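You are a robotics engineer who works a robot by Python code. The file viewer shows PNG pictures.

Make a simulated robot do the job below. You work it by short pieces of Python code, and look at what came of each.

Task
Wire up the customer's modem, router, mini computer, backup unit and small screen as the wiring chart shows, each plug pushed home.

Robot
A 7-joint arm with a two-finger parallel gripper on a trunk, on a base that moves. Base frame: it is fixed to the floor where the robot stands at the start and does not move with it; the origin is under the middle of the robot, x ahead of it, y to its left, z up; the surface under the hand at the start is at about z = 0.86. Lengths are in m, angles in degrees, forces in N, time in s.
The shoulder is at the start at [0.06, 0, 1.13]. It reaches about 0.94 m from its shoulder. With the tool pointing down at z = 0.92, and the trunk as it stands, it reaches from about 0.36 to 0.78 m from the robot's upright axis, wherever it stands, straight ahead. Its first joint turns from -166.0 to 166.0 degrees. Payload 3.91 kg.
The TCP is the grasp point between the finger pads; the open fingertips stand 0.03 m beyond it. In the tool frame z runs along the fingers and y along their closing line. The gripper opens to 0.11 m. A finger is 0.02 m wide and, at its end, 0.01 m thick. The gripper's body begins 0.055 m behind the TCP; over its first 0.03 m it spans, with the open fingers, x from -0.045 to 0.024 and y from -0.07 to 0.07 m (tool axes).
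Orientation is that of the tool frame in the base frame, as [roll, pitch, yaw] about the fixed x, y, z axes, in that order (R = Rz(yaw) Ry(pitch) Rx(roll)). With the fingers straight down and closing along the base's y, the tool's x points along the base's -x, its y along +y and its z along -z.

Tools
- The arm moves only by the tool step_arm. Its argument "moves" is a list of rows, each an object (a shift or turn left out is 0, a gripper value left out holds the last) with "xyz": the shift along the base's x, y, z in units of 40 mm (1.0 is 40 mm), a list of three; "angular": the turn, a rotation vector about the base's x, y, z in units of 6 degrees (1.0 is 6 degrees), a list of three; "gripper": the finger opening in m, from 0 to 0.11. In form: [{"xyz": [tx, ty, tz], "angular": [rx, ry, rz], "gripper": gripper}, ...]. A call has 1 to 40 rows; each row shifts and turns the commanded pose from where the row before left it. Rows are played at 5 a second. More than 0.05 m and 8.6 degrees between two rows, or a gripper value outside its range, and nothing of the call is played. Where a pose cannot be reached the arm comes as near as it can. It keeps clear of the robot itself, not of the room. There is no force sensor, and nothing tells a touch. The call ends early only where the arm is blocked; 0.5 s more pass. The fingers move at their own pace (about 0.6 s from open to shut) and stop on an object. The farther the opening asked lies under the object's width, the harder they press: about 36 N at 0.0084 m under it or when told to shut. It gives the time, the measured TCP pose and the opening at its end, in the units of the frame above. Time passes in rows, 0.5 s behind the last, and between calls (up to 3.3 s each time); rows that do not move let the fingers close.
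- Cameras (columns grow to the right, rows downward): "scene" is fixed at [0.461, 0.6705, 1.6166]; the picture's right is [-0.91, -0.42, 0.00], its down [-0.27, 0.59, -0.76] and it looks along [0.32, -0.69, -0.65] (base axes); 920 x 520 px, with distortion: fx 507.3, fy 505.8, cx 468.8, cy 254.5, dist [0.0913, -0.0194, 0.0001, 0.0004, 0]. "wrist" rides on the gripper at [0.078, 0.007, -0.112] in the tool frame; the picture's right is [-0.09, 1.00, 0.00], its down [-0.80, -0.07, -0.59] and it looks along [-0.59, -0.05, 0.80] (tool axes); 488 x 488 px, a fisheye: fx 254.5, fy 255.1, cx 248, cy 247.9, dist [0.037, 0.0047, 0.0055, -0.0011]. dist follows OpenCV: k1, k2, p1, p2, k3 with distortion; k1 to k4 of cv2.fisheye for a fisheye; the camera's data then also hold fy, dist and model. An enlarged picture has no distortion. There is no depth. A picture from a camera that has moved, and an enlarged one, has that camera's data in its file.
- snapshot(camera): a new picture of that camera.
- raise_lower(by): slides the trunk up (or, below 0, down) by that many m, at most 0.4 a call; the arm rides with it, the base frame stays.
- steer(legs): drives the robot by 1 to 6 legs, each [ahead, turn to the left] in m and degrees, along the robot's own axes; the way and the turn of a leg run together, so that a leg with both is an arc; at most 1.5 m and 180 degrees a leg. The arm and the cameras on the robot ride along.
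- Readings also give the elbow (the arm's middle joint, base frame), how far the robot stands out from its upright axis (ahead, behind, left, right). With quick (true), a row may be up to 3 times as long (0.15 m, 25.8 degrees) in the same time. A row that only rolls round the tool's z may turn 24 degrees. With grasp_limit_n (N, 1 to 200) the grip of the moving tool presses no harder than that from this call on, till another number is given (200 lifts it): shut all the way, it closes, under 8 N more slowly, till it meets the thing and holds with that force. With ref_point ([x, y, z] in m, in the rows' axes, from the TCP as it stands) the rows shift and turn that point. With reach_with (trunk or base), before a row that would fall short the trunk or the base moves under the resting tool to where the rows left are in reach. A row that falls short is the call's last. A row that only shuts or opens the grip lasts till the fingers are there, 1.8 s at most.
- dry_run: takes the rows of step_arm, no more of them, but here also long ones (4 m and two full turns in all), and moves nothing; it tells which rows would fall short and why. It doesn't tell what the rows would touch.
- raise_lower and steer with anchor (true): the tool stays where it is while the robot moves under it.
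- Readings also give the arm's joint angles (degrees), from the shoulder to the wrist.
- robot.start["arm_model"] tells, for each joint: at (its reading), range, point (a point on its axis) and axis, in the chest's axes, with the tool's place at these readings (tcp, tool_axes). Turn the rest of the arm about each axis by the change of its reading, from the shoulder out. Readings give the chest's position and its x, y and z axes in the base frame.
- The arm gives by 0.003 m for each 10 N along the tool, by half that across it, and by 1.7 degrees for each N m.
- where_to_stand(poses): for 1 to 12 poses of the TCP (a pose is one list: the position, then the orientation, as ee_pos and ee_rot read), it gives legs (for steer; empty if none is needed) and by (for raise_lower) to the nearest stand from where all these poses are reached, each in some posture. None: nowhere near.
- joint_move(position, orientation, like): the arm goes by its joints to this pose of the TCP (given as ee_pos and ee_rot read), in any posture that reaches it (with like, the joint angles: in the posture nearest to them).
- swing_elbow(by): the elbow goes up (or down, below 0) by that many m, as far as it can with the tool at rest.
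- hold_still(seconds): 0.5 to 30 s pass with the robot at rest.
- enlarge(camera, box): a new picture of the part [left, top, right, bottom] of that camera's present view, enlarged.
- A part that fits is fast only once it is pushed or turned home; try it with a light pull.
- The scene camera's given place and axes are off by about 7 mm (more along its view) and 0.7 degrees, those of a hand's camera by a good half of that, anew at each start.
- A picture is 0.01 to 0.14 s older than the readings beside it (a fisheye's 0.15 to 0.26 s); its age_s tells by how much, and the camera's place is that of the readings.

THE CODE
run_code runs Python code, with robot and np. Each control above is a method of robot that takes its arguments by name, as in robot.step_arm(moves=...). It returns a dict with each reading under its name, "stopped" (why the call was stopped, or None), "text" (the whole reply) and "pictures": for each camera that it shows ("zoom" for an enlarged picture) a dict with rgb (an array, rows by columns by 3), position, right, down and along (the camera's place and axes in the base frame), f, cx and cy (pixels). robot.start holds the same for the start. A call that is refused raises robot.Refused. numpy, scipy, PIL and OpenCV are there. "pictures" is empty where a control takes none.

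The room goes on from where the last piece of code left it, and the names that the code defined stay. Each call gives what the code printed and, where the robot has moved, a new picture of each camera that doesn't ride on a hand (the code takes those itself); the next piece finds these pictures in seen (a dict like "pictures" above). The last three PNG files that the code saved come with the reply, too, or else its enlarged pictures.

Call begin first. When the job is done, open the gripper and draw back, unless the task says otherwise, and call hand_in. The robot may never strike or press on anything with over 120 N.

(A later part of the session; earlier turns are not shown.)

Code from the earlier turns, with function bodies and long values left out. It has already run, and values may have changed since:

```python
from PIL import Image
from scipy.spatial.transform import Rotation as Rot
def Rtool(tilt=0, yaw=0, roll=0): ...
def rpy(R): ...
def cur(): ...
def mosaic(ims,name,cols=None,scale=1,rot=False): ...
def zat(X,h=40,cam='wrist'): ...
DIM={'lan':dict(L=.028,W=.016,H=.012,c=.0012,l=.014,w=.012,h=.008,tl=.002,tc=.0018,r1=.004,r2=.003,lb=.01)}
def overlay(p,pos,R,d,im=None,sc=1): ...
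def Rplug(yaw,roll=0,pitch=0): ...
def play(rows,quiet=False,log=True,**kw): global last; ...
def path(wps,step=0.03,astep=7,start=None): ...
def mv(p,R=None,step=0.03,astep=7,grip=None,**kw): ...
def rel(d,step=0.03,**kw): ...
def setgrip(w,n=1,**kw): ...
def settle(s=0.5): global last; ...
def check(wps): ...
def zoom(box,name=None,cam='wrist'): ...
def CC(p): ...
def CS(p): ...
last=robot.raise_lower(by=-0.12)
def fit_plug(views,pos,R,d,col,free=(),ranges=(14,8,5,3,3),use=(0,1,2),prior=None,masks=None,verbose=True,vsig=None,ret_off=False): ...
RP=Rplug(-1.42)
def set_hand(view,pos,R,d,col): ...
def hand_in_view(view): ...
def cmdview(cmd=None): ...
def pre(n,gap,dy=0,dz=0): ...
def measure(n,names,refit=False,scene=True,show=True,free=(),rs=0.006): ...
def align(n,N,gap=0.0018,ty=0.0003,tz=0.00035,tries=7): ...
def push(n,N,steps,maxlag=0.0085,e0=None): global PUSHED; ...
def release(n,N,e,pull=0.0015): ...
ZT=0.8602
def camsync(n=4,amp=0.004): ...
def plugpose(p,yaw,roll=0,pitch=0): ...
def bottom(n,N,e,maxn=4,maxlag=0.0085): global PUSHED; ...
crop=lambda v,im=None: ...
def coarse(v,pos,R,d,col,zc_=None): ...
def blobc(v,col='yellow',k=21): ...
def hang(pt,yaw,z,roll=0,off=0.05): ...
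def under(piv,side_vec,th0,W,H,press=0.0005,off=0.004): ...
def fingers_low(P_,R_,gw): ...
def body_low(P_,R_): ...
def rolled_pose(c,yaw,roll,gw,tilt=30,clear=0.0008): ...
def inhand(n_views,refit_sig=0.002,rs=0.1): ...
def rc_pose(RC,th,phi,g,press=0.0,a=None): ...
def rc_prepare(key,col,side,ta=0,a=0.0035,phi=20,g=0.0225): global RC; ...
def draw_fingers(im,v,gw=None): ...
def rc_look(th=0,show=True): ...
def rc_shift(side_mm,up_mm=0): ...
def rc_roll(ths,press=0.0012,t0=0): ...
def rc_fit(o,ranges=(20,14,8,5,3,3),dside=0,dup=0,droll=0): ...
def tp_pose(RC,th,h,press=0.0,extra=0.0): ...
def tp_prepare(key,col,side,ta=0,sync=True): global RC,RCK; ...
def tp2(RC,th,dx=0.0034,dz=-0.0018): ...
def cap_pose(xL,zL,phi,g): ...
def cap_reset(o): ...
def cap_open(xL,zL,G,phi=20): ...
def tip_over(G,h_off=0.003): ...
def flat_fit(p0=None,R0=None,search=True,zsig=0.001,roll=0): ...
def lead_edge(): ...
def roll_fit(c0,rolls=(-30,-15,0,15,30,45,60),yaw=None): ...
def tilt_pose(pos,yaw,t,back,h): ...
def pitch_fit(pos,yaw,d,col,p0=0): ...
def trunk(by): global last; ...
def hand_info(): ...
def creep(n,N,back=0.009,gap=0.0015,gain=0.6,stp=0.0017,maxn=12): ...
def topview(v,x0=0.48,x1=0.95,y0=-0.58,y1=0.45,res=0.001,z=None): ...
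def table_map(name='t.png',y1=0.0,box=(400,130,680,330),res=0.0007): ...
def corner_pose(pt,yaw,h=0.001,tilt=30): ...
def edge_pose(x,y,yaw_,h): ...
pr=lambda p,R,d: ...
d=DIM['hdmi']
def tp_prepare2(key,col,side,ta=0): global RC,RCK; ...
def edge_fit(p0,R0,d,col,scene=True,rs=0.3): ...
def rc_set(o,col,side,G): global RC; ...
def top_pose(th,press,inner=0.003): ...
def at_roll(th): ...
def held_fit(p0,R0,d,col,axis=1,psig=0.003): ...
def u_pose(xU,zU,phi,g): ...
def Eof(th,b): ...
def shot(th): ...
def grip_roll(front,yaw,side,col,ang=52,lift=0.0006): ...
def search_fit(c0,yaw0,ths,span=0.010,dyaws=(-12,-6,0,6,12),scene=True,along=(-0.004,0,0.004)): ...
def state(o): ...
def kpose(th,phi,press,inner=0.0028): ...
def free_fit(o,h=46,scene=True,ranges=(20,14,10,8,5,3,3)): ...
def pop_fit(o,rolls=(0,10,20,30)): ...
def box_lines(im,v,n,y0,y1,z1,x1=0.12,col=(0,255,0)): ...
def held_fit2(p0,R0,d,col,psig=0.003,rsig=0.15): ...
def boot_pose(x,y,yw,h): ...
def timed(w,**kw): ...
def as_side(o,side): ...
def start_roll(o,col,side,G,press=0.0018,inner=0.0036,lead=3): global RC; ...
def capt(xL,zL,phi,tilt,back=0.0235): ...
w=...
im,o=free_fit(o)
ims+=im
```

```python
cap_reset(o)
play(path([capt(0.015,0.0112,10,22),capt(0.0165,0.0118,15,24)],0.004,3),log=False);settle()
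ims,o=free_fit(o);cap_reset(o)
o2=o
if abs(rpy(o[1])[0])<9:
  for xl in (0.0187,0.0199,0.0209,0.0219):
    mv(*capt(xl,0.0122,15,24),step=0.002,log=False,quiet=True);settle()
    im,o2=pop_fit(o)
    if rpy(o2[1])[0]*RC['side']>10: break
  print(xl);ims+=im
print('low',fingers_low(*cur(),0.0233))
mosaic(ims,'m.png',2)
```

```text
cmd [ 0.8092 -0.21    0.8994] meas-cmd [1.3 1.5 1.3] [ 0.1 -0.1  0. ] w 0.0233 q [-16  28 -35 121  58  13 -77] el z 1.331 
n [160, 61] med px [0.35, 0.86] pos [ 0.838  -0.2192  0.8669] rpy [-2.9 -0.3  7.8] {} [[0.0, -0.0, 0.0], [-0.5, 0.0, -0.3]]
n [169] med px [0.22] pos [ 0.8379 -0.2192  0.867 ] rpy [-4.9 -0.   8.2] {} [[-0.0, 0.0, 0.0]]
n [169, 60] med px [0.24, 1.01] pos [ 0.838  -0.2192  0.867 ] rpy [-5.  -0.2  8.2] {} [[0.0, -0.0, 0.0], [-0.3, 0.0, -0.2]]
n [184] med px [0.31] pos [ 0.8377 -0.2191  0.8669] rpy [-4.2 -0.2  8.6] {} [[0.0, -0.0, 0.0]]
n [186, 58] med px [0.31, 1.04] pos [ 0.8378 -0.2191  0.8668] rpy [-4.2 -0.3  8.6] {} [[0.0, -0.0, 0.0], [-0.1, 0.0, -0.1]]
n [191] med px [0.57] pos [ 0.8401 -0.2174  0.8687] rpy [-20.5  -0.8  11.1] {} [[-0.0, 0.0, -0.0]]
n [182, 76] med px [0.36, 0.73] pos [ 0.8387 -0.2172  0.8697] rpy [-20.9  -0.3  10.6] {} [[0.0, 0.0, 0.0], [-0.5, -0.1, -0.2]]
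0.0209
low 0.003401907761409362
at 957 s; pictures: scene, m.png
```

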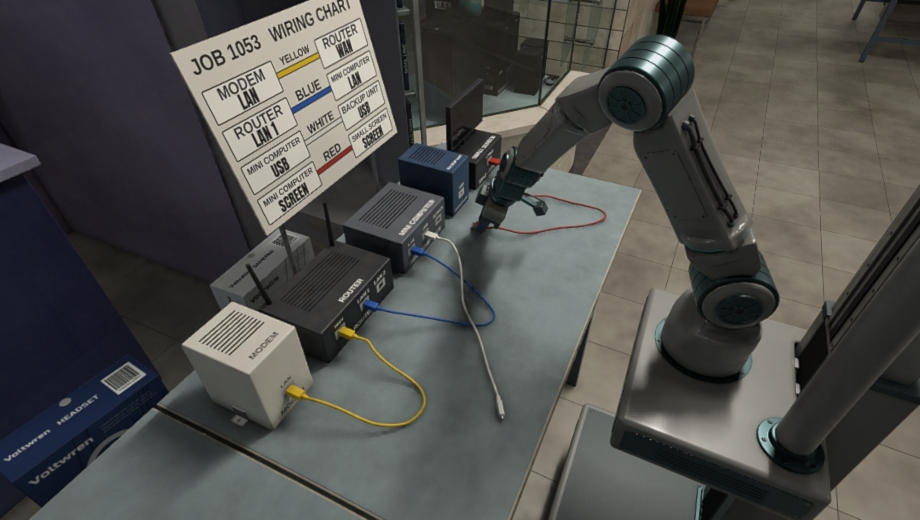

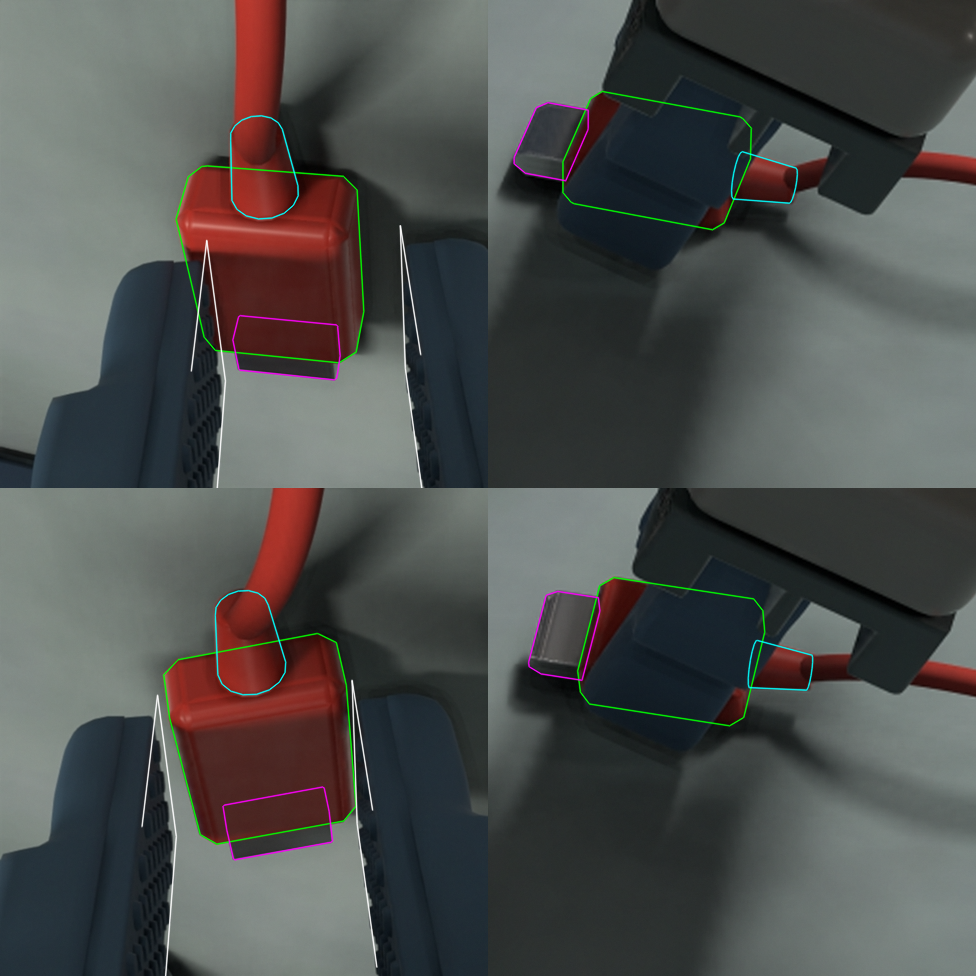

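```python
dn=RC['s']*np.sin(np.radians(15))-np.array([0,0,np.cos(np.radians(15))])
rel(dn*0.0021,step=0.0015,log=False,quiet=True)
setgrip(0,grasp_limit_n=10,log=False);settle();print(last['gripper_width'])
ims,o3=free_fit(o2)
v=CC(zat(RC['c2'],42));set_hand(v,*o3,'red');hand_info()
rel([0,0,0.012],step=0.006,log=False,quiet=True)
mv(*tilt_pose(np.array([0.838,-0.21,0]),5,24,0.015,0.024),step=0.01,astep=4);settle()
im,o4=held_fit2(*hand_in_view(cmdview()),d,'red');print(last['gripper_width'])
mosaic(ims+im,'m.png',2)
```

```text
cmd [ 0.8106 -0.2147  0.8978] meas-cmd [1.4 2.  0.9] [ 0.   0.  -0.2] w 0.0204 q [-14  28 -34 120  58  13 -78] el z 1.3354 
0.0204
n [118, 75] med px [0.41, 0.76] pos [ 0.8396 -0.2189  0.8693] rpy [-16.7  -0.6   7.5] {} [[0.0, 0.0, 0.0], [-0.5, -0.1, -0.2]]
finger corners in plug frame mm [[-6.8, 0.1, 6.3], [-25.1, 0.2, -1.6]] tilt 23.4
cmd [ 0.8109 -0.2124  0.9116] meas-cmd [-0.4  2.3 -0.5] [ 0.1  0.  -0.1] w 0.0204 q [ -8  28 -34 116  58  30 -74] el z 1.3341 
n [132, 101] med px [0.11, 0.62] pos [ 0.8379 -0.2103  0.8828] rpy [-1.4  0.2  4.6] {} [[0.0, 0.0, 0.0], [-0.3, -0.0, -0.2]]
finger corners in plug frame mm [[-5.7, 0.1, 5.5], [-24.0, 0.1, -2.7]] tilt 24.2
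0.0204
at 961 s; pictures: scene, m.png
```

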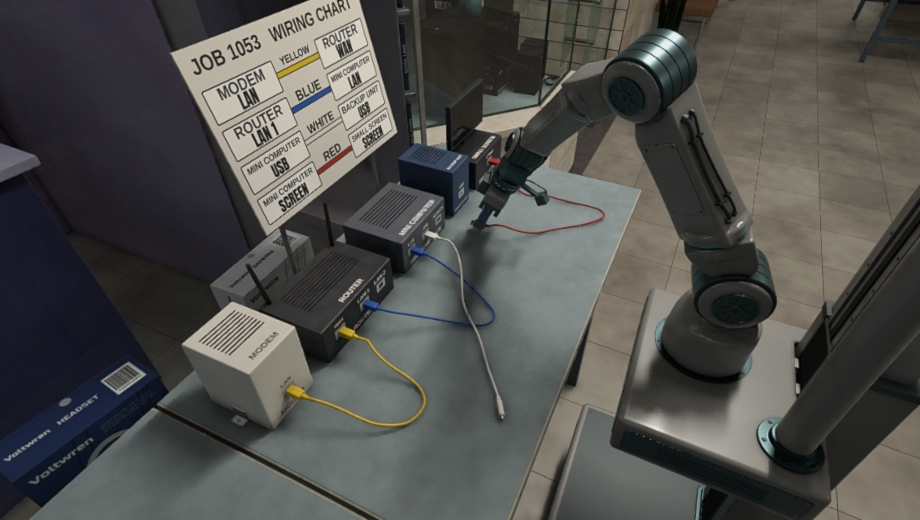

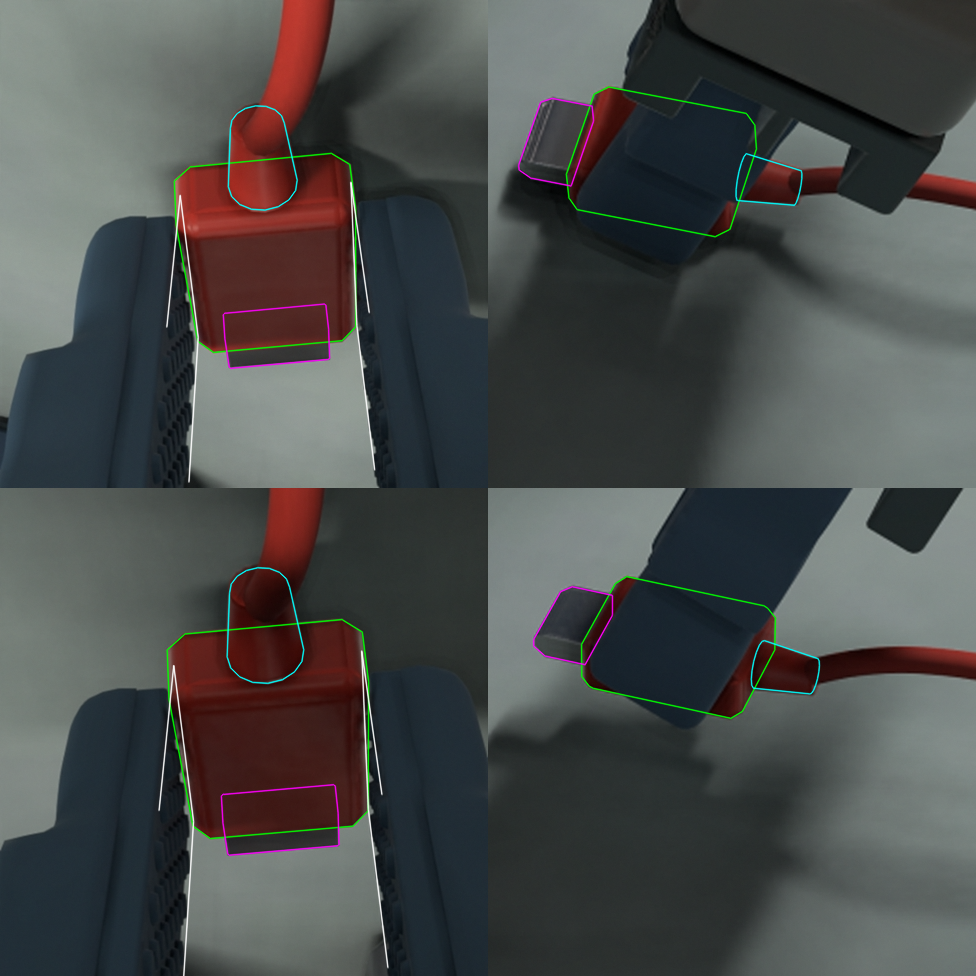

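```python
camsync()
pos,R=hand_in_view(cmdview());yaw=rpy(R)[2];pos=np.array([pos[0],pos[1],ZT+0.0054])
mv(*tilt_pose(pos,yaw,24,0.0148,0.0072),step=0.004,log=False);settle()
setgrip(0,grasp_limit_n=4,log=False,quiet=True);settle()
mv(*tilt_pose(pos,yaw,24,0.0148,0.0046),step=0.001,log=False);settle();print('low',fingers_low(*cur(),0.021))
setgrip(0,grasp_limit_n=40,log=False);settle()
rel([0,0,0.02],step=0.008,log=False,quiet=True);settle()
im,o4=held_fit2(pos+[0,0,0.020],Rplug(yaw,0,0),d,'red')
poses=[plugpose([0.82,-0.21,0.915],20,12,5),plugpose([0.82,-0.21,0.92],30,20,10),plugpose([0.82,-0.20,0.915],5,15,0)]
check(poses);inhand(poses);hand_info()
```

```text
camsync mm [-0.3   0.95 -0.32] sd [0.35 0.55 0.31] deg [ 0.02  0.01 -0.05]
cmd [ 0.8106 -0.2115  0.8948] meas-cmd [0.2 1.7 1.7] [ 0.1 -0.1  0. ] w 0.0204 q [ -7  29 -33 117  62  28 -77] el z 1.328 
cmd [ 0.8106 -0.2115  0.8922] meas-cmd [-0.1 -0.   2.5] [ 0.  -0.2 -0. ] w 0.0206 q [ -7  30 -32 117  63  28 -78] el z 1.328 
low 0.0028371661764160505
cmd [ 0.8106 -0.2115  0.8922] meas-cmd [-0.4 -0.1  2.1] [ 0.  -0.5 -0.1] w 0.0197 q [ -7  29 -32 117  63  28 -79] el z 1.33 
n [128, 102] med px [0.16, 0.67] pos [ 0.8379 -0.2094  0.8841] rpy [-0.1  0.2  4.3] {} [[0.0, -0.0, 0.0], [-0.0, 0.1, -0.1]]
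finger corners in plug frame mm [[-6.1, 0.1, 4.7], [-24.3, 0.0, -3.5]] tilt 24.2
every row is in reach
n [101, 90, 93, 133] med px [0.6, 0.92, 0.61, 0.18] pos [ 0.0037 -0.0145  0.174 ] rpy [-174.1  -60.3   81.1] {} [[-0.3, 0.7, -0.3], [0.1, -0.5, -0.2], [0.1, 0.4, 0.3], [0.0, -0.0, 0.0]]
in-hand change mm [ 0.12 -0.02 -0.09] deg [0.15 0.05 0.2 ]
plug now [ 0.8201 -0.2     0.9149] [15.2  0.   5.2]
finger corners in plug frame mm [[-6.2, 0.1, 4.8], [-24.4, 0.1, -3.4]] tilt 24.2
at 977 s; pictures: scene, m.png
```

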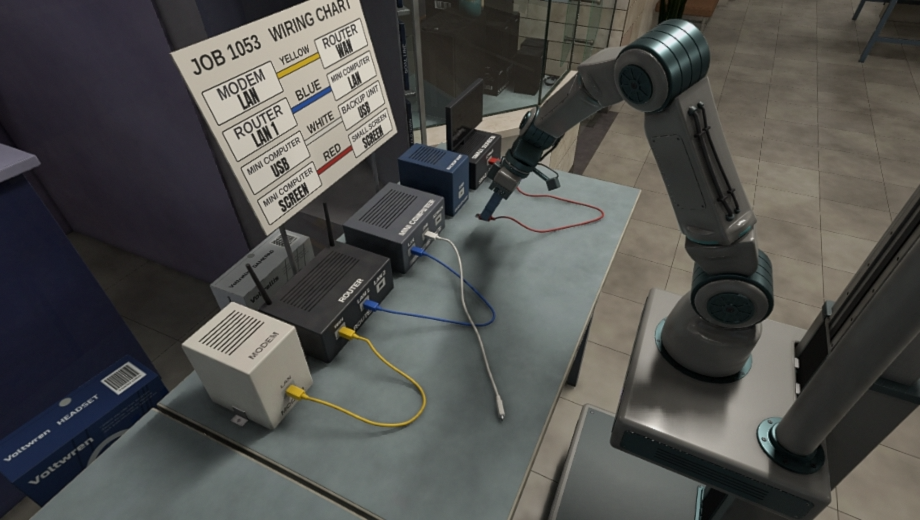

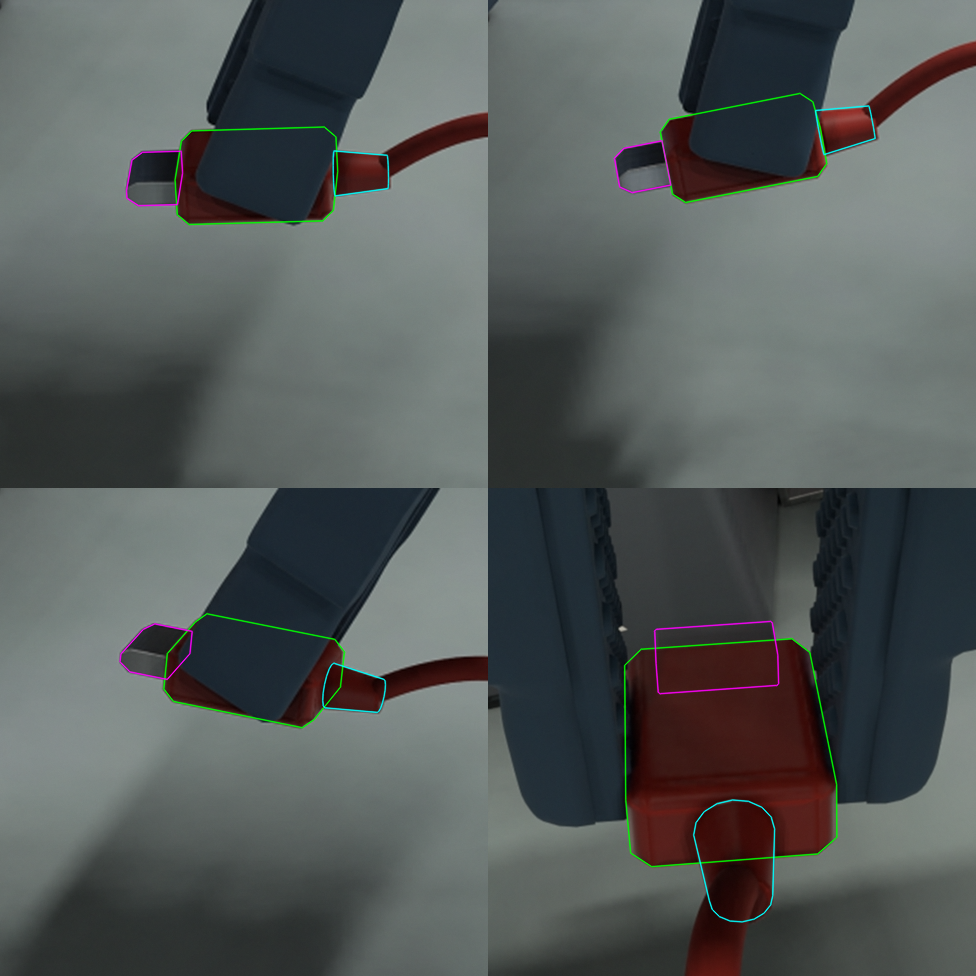

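```python
n='pcS';N=['pcS','bk','pcU']
check([pre(n,0.04,0,0.008),pre(n,-0.012)])
mv(*pre(n,0.04,0,0.008),step=0.015,astep=5);settle()
mv(*pre(n,0.010),step=0.012);settle()
e,an,pos,R=measure(n,N,refit=True)
```

```text
every row is in reach
cmd [ 0.8283 -0.1553  0.9449] meas-cmd [ 1.4 -0.   0.4] [ 0.4 -0.2  0.2] w 0.0197 q [-23  26 -42 115  49  29 -51] el z 1.3425 
cmd [ 0.8583 -0.156   0.9369] meas-cmd [-0.4  0.6 -1. ] [ 0.3 -0.3  0.1] w 0.0197 q [-21  30 -40 110  50  30 -50] el z 1.3258 
n [141, 71] med px [0.37, 0.37] pos [ 0.8867 -0.1567  0.909 ] rpy [ 0.2 -0.3 -1.2] {} [[-0.0, 0.0, -0.0], [0.0, -0.0, 0.0]]
refit shift mm [ 0.27 -0.03 -0.3 ]
tip err mm [-9.29  0.16  0.17] ang [ 0.15 -0.28  0.21]
at 981 s; pictures: scene, m.png
```

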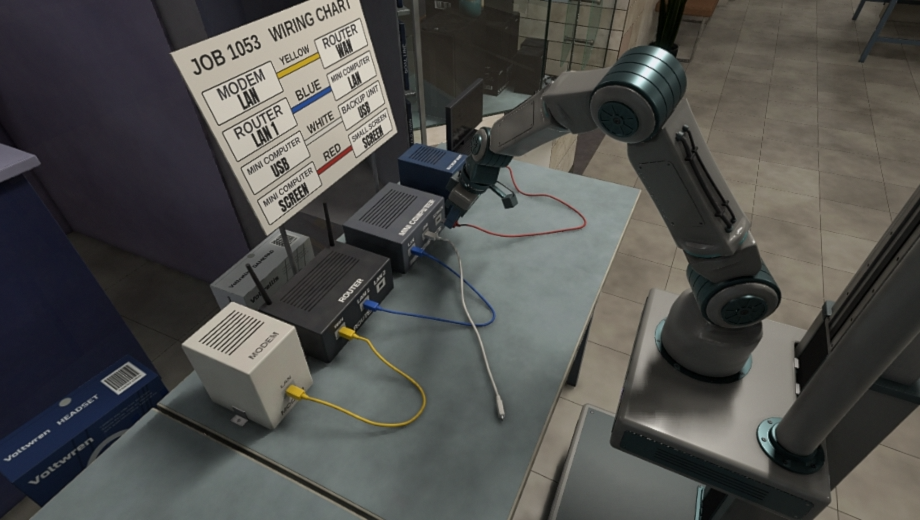

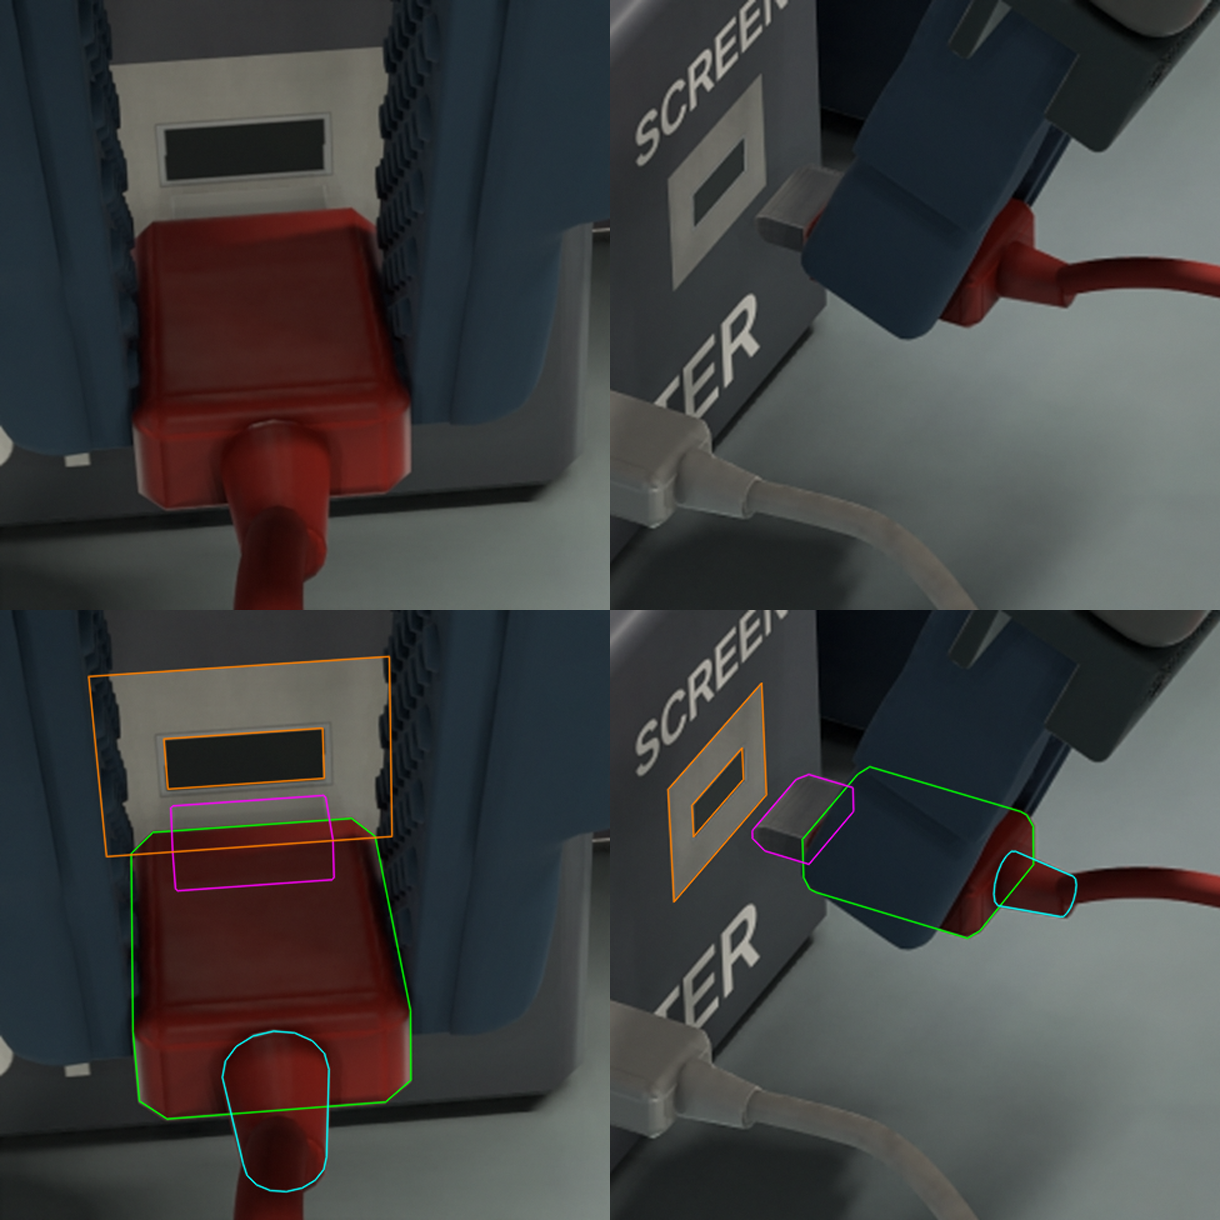

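```python
e,an,pos,R=align(n,N);PUSHED=e[0]
if abs(e[1])<0.0004 and abs(e[2])<0.0005: e,an,pos,R=push(n,N,[0.005])
```

```text
tip err mm [-9.29  0.16  0.17] ang [ 0.15 -0.28  0.21]
tip err mm [-1.61  0.16 -0.38] ang [ 0.32 -0.23  0.14]
tip err mm [-1.69  0.12 -0.37] ang [ 0.31 -0.23  0.14]
tip err mm [-1.7   0.1  -0.37] ang [ 0.31 -0.23  0.14]
tip err mm [-2.44 -0.25  0.4 ] ang [ 0.26 -0.3   0.06]
tip err mm [-1.66 -0.46  0.4 ] ang [ 0.17 -0.3   0.19]
tip err mm [-1.67 -0.49  0.39] ang [ 0.17 -0.3   0.19]
tip err mm [-1.67 -0.49  0.4 ] ang [ 0.17 -0.3   0.19]
tip err mm [-1.67 -0.49  0.4 ] ang [ 0.17 -0.3   0.19]
at 987 s; pictures: scene, m.png
```

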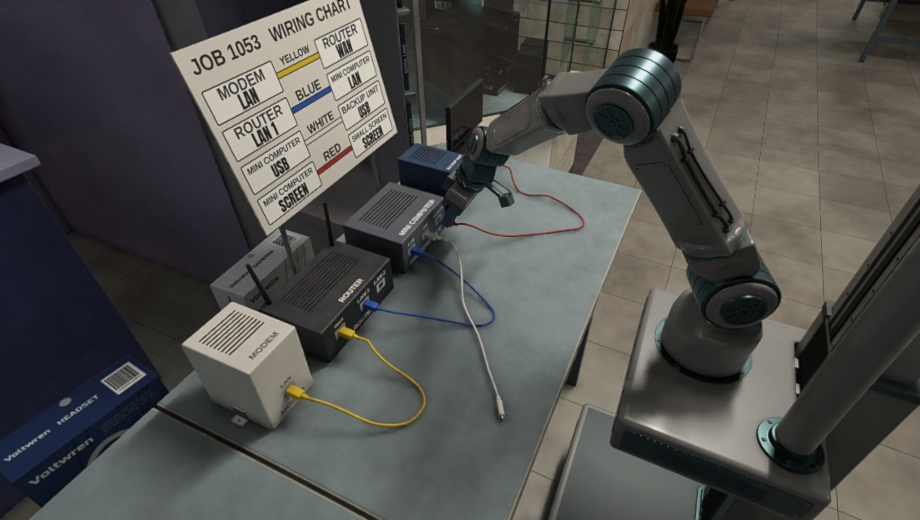

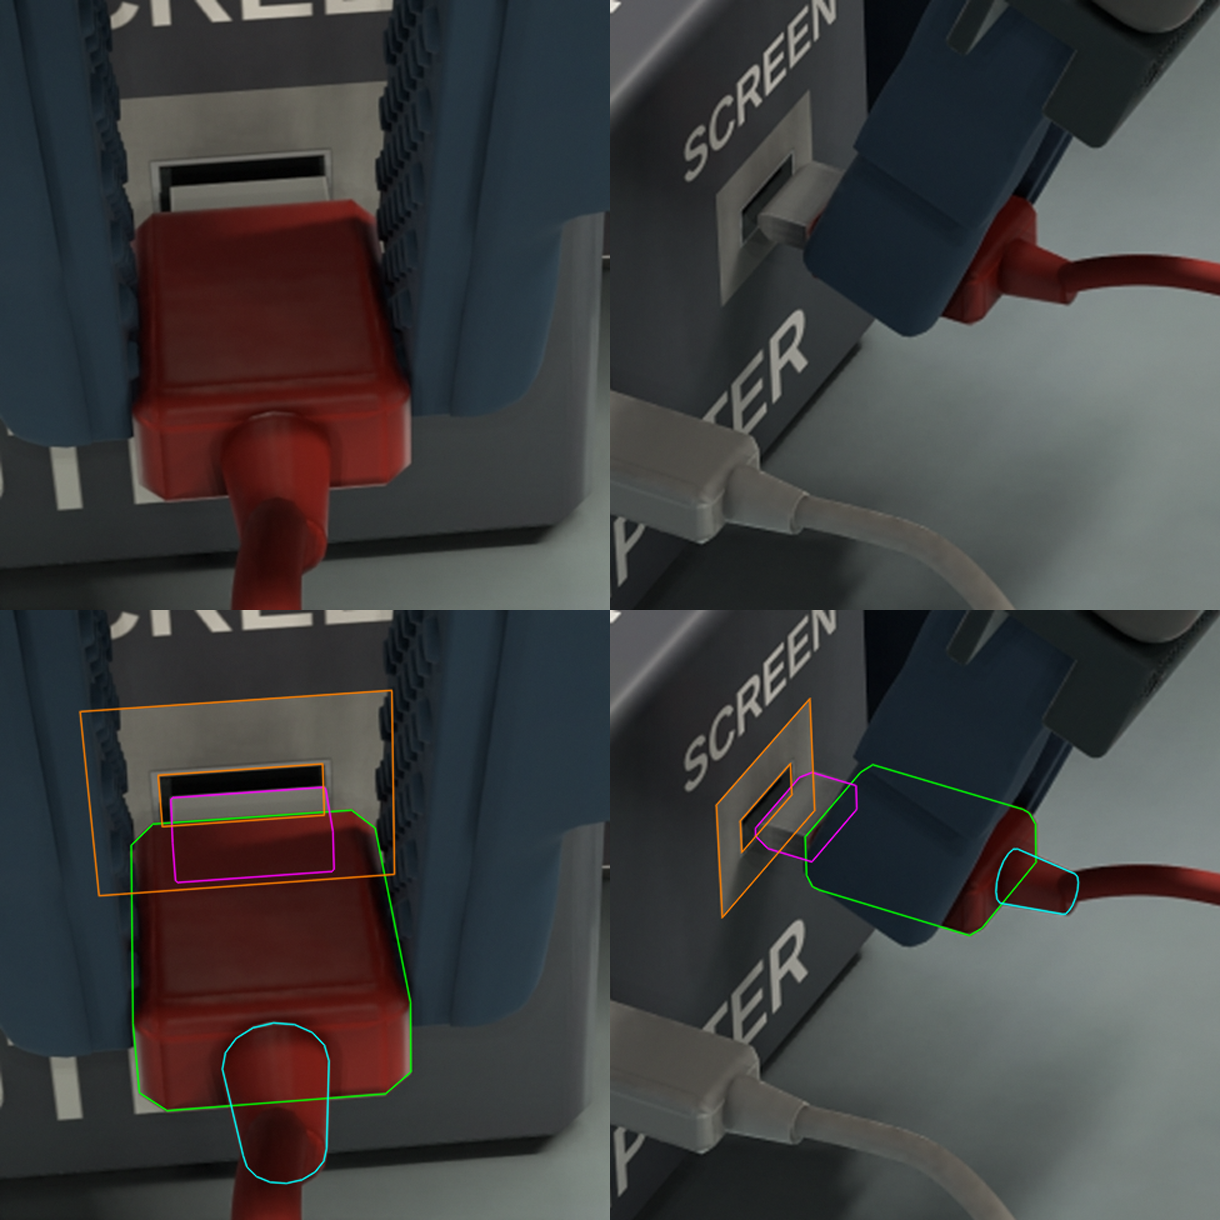

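```python
e,an,pos,R=push(n,N,[0.0012,0.0015,0.0015])
```

```text
tip err mm [-0.58  0.12 -0.76] ang [ 0.23 -0.22  0.11]
   depth -0.6 lag 0.1
tip err mm [ 0.5   0.59 -0.25] ang [ 0.31 -0.4   0.15]
   depth 0.5 lag 0.5
tip err mm [ 1.48  0.54 -0.18] ang [ 0.35 -0.15  0.19]
   depth 1.5 lag 1.1
tip err mm [ 1.48  0.54 -0.18] ang [ 0.35 -0.15  0.19]
at 990 s; pictures: scene, m.png
```

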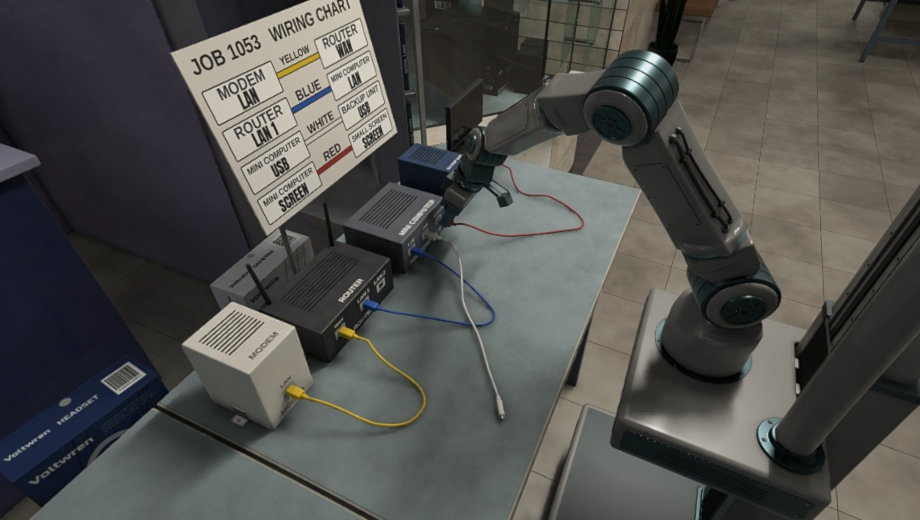

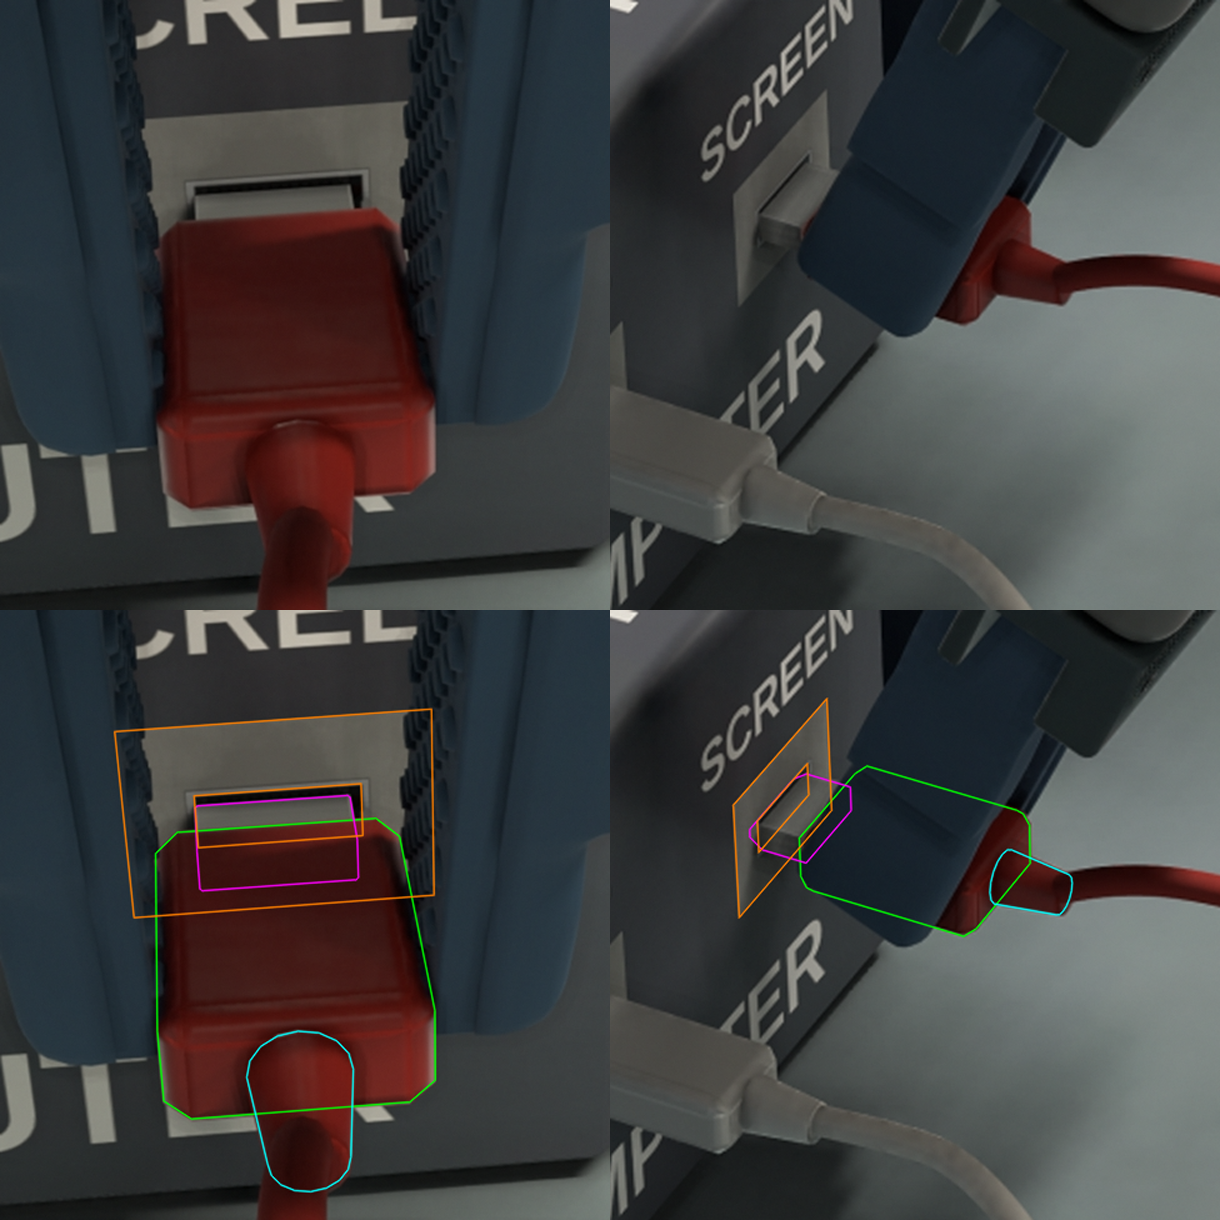

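```python
rel(RP@np.array([0,-0.0005,0.0002]),quiet=True,log=False)
e,an,pos,R=push(n,N,[0.002,0.002,0.002,0.002,0.0015,0.0015,0.001,0.001,0.001])
```

```text
tip err mm [ 2.59  0.27 -0.13] ang [ 0.23 -0.09  0.18]
   depth 2.6 lag 1.9
tip err mm [ 3.96  0.09 -0.09] ang [0.29 0.02 0.18]
   depth 4.0 lag 2.6
tip err mm [ 4.87  0.07 -0.18] ang [0.31 0.31 0.14]
   depth 4.9 lag 3.7
tip err mm [ 7.01  0.09 -0.12] ang [0.32 0.24 0.06]
   depth 7.0 lag 3.5
tip err mm [ 7.93 -0.05 -0.06] ang [0.29 0.24 0.26]
   depth 7.9 lag 4.1
tip err mm [ 9.35  0.05 -0.21] ang [0.23 0.29 0.07]
   depth 9.4 lag 4.2
tip err mm [ 9.42  0.09 -0.19] ang [0.32 0.42 0.05]
   depth 9.4 lag 5.1
tip err mm [ 9.42  0.09 -0.19] ang [0.32 0.42 0.05]
at 998 s; pictures: scene, m.png
```

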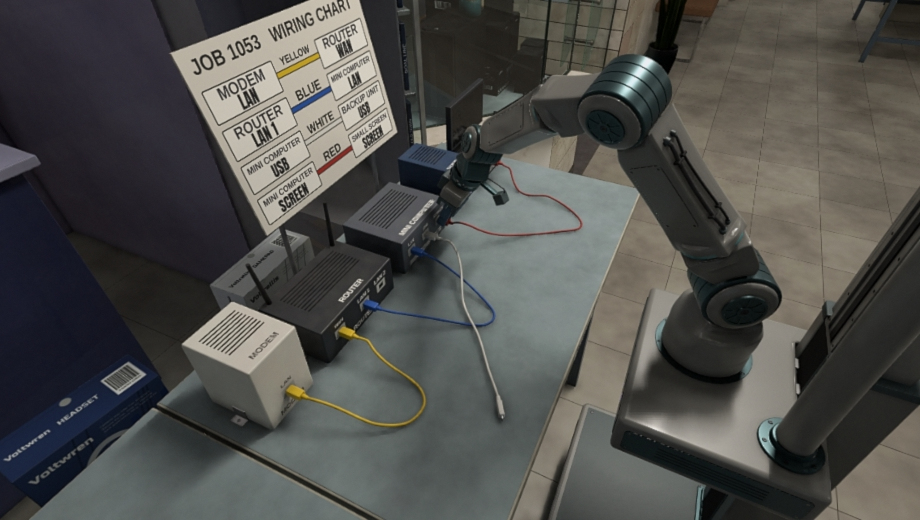

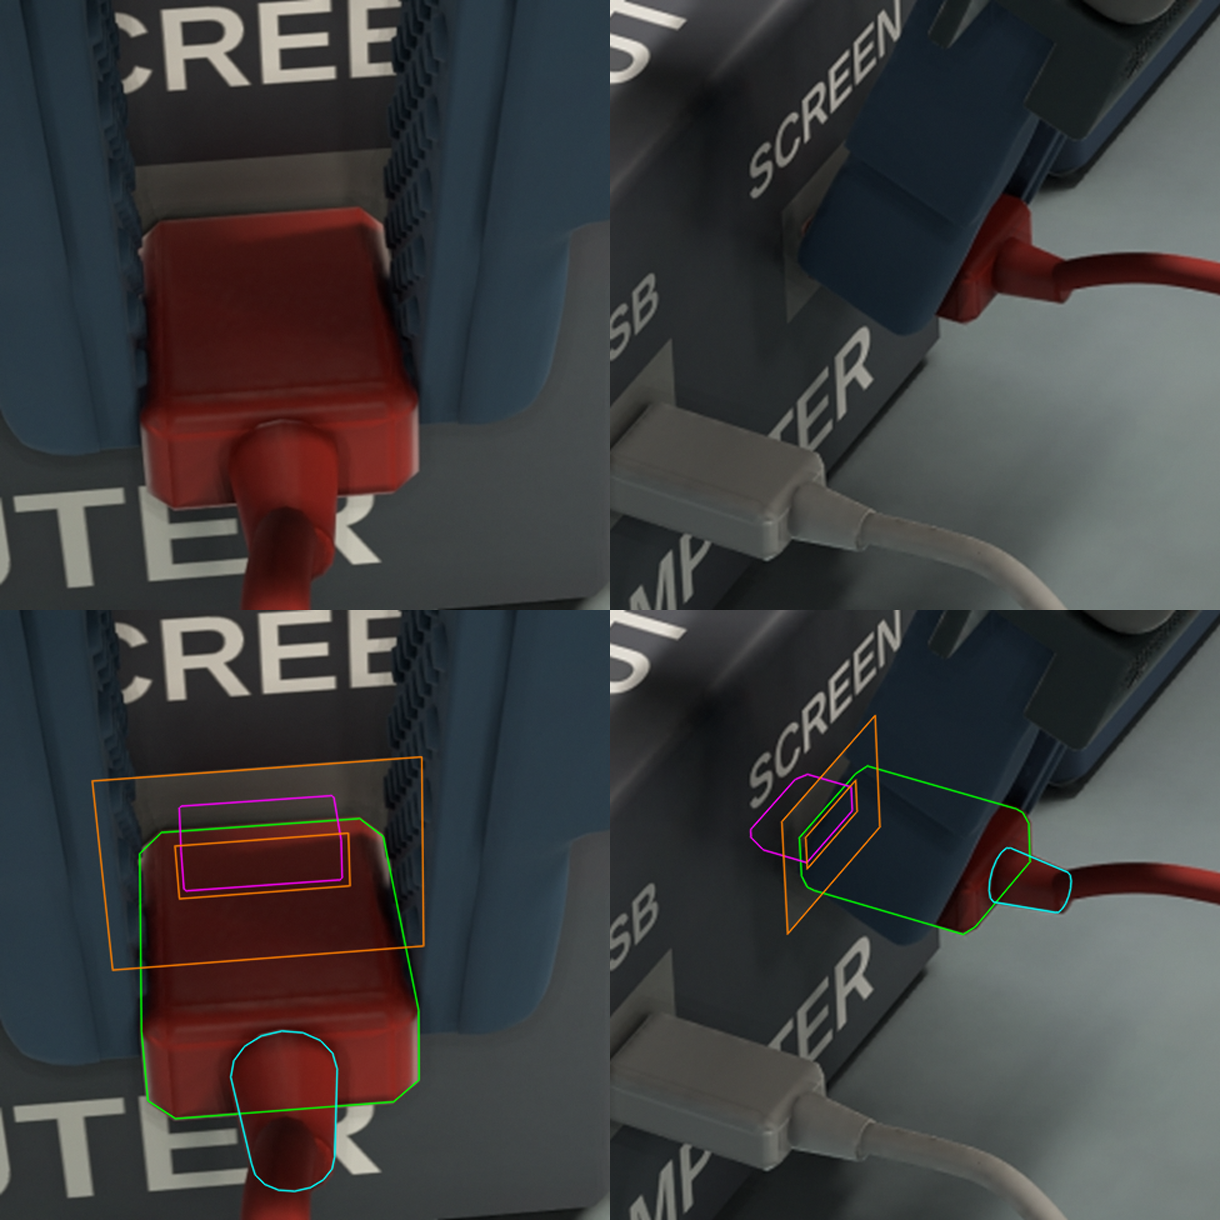

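```python
e=bottom(n,N,e);release(n,N,e)
mv([0.72,-0.3,1.08],Rtool(0,0),step=0.03);settle()
s=CS(zoom([290,140,650,460],cam='scene'));Image.fromarray(topview(s,y1=0.35,res=0.0008)).save('t.png')
```

```text
cmd [ 0.883  -0.1567  0.9369] meas-cmd [-4.6  0.3  0.6] [0.3 0.6 0.2] w 0.0197 q [-21  33 -40 105  49  33 -47] el z 1.3155 
tip err mm [ 9.42  0.05 -0.24] ang [0.24 0.71 0.07]
   depth 9.42 lag 6.1
after light pull: tip err mm [ 9.32  0.02 -0.1 ] ang [ 0.09 -0.22  0.13]
cmd [ 0.8036 -0.1562  1.0188] meas-cmd [ 0.2 -0.6 -2.4] [ 0.2 -0.2 -0. ] w 0.0318 q [-34  17 -53 115  34  35 -39] el z 1.3703 
cmd [ 0.72 -0.3   1.08] meas-cmd [-0.  -0.6  0.6] [ 0.2  0.1 -0. ] w 0.0318 q [-16  22 -59  97  20  73 -47] el z 1.3571
at 1007 s; pictures: scene, m.png, t.png
```

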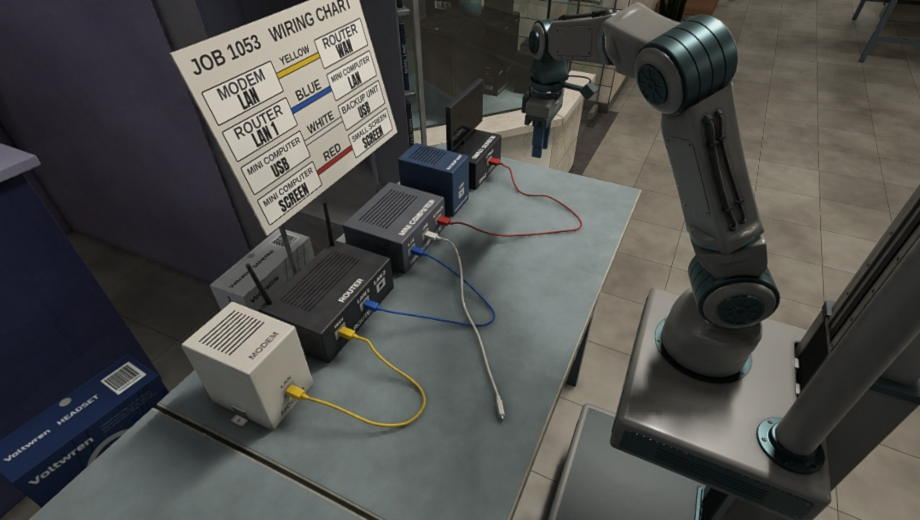

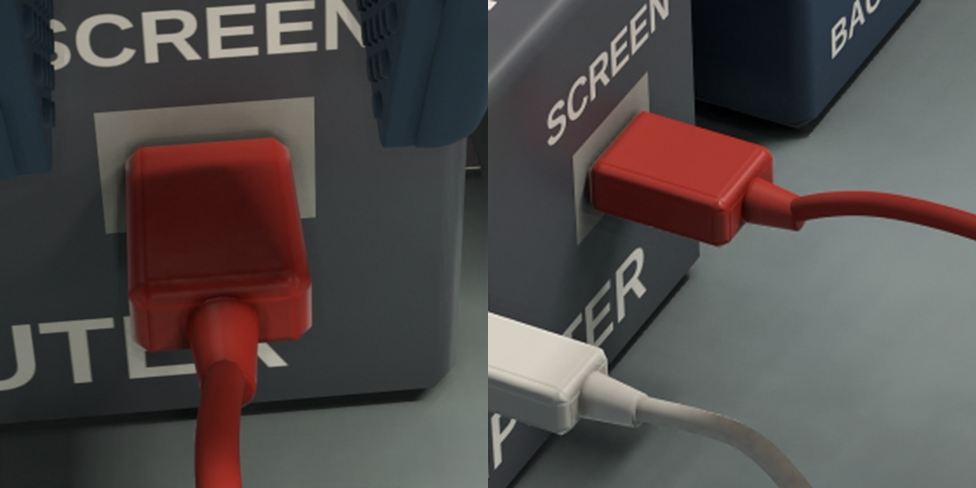

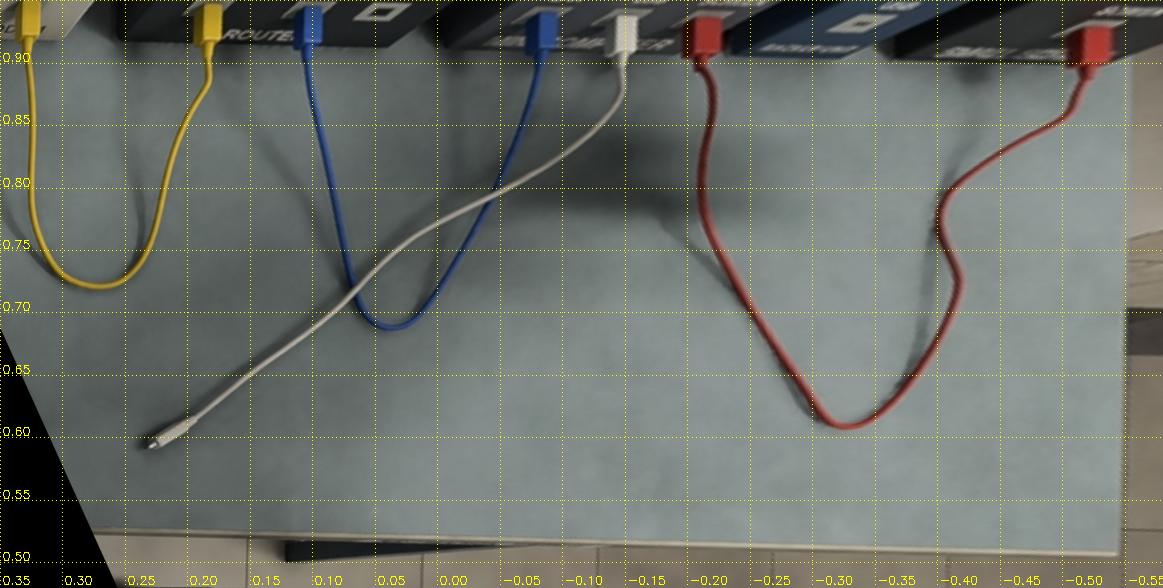

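```python
print([(j.get('range')) for j in robot.start['arm_model']['joints']] if 'joints' in robot.start['arm_model'] else robot.start['arm_model'])
d=DIM['usbc']
def tp_(x,y,h,z): 
    c=np.array([x,y,0])+Rplug(h)[:,0]*0.0235;c[2]=z;return c,Rtool(0,h-180)
W1=[(np.array([0.66,0.0,1.08]),Rtool(0,-30)),(np.array([0.603,0.21,0.95]),Rtool(0,-60))]
W2=[tp_(*a) for a in((0.615,0.19,120,0.90),(0.615,0.19,125,0.94),(0.60,0.12,155,0.95),(0.60,0.03,190,0.95),(0.61,-0.05,225,0.95),(0.62,-0.11,250,0.94),(0.63,-0.14,268,0.90))]
check(W1+W2)
play(path([(a,b,0.024) for a,b in W1],0.035,8));settle();camsync()
RC['col']='white'
v=CC(zat([0.603,0.21,0.867],42));s=CS(zat([0.603,0.21,0.867],18,'scene'))
mosaic([v['rgb'],s['rgb'][:488,216:704]],'m.png')
```

```text
{'at': [15.05, 9.68, 6.08, 97.38, -1.06, 73.0, -8.75], 'range': [[-164.0, 164.0], [-84.0, 118.0], [-147.0, 147.0], [2.0, 147.0], [-164.0, 164.0], [-115.0, 115.0], [-172.0, 172.0]], 'point': [[0.06, 0.0, -0.1599], [0.06, -0.0001, 0.0001], [0.0785, -0.005, 0.1124], [0.1585, -0.0224, 0.3683], [0.2751, -0.0411, 0.3717], [0.5001, -0.0757, 0.3022], [0.5001, -0.0757, 0.2322]], 'axis': [[0.0, 0.0001, -1.0], [0.2597, 0.9657, 0.0001], [0.1624, -0.0437, 0.9858], [0.1575, 0.9874, 0.0179], [0.9452, -0.1455, -0.2924], [0.1522, 0.9884, 0.0001], [0.0001, 0.0001, -1.0]], 'slides': [False, False, False, False, False, False, False], 'tcp': [0.5001, -0.0757, 0.0972], 'tool_axes': [[-1.0, 0.0001, -0.0001], [0.0001, 1.0, 0.0001], [0.0001, 0.0001, -1.0]]}
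every row is in reach
cmd [0.603 0.21  0.95 ] meas-cmd [ 0.4 -0.2 -0.2] [-0.  -0.   0.2] w 0.0235 q [-80  18 -41 120  16  47  89] el z 1.3661 
camsync mm [ 0.55 -0.35  0.26] sd [0.51 0.74 0.18] deg [ 0.   -0.01  0.24]
at 1016 s; pictures: scene, m.png
```

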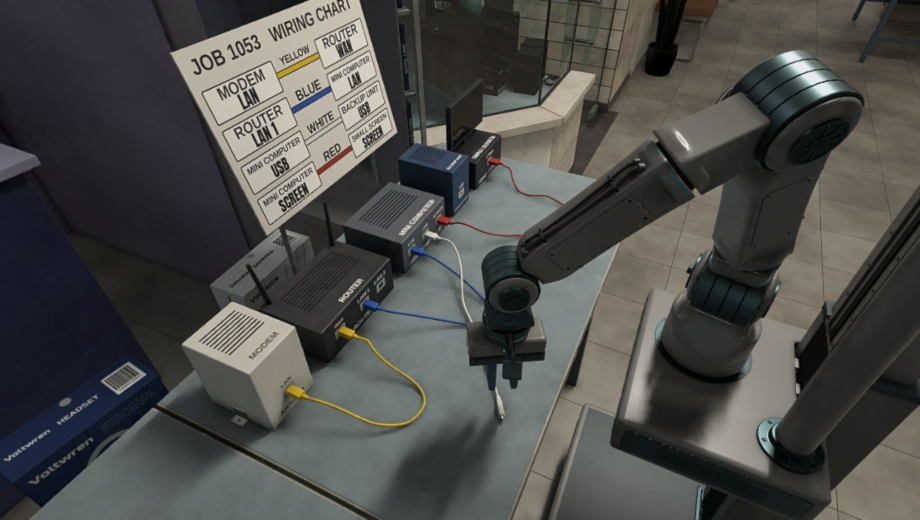

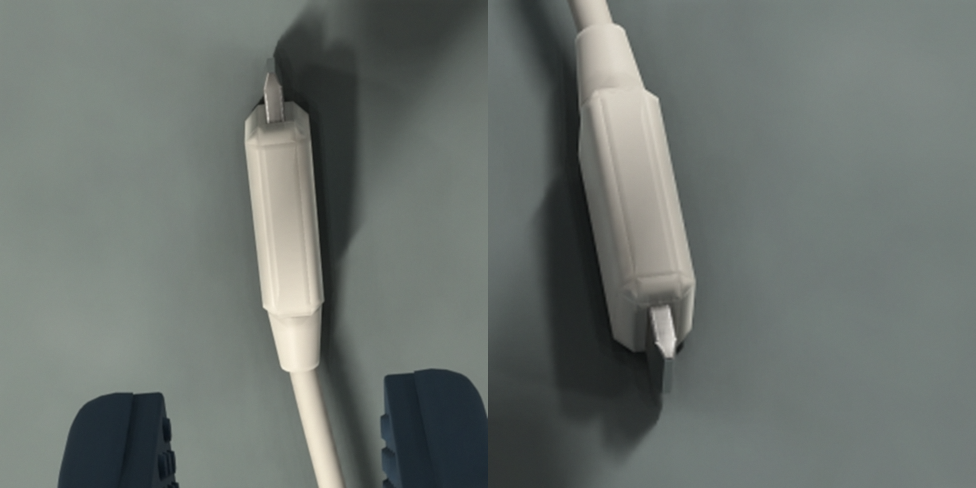

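```python
ims,o=edge_fit(np.array([0.596,0.222,0.8672]),Rplug(120,90),d,'white')
o2=fit_plug([v,s],o[0],o[1],d,'white',free=('L','W','H','l','w','h'),vsig=[.5,.5],ranges=(8,5,3,3))
mosaic(ims+[overlay(v,o2[0]+fit_plug.off[0],*o2[1:]),overlay(s,o2[0]+fit_plug.off[1],*o2[1:])[:488,216:704]],'m.png',2)
```

```text
Traceback (most recent call last):
  File "code176", line 2, in <module>
    ims,o=edge_fit(np.array([0.596,0.222,0.8672]),Rplug(120,90),d,'white')
          ~~~~~~~~^^^^^^^^^^^^^^^^^^^^^^^^^^^^^^^^^^^^^^^^^^^^^^^^^^^^^^^^
  File "code135", line 5, in edge_fit
    p0=coarse(v,p0,R0,d,col)
  File "code57", line 10, in coarse
    i=1+np.argmin(np.linalg.norm(cen[1:]-uv,axis=1))
        ~~~~~~~~~^^^^^^^^^^^^^^^^^^^^^^^^^^^^^^^^^^^
ValueError: attempt to get argmin of an empty sequence
at 1016 s; pictures: 3739_zoom.png, 3741_zoom.png
```

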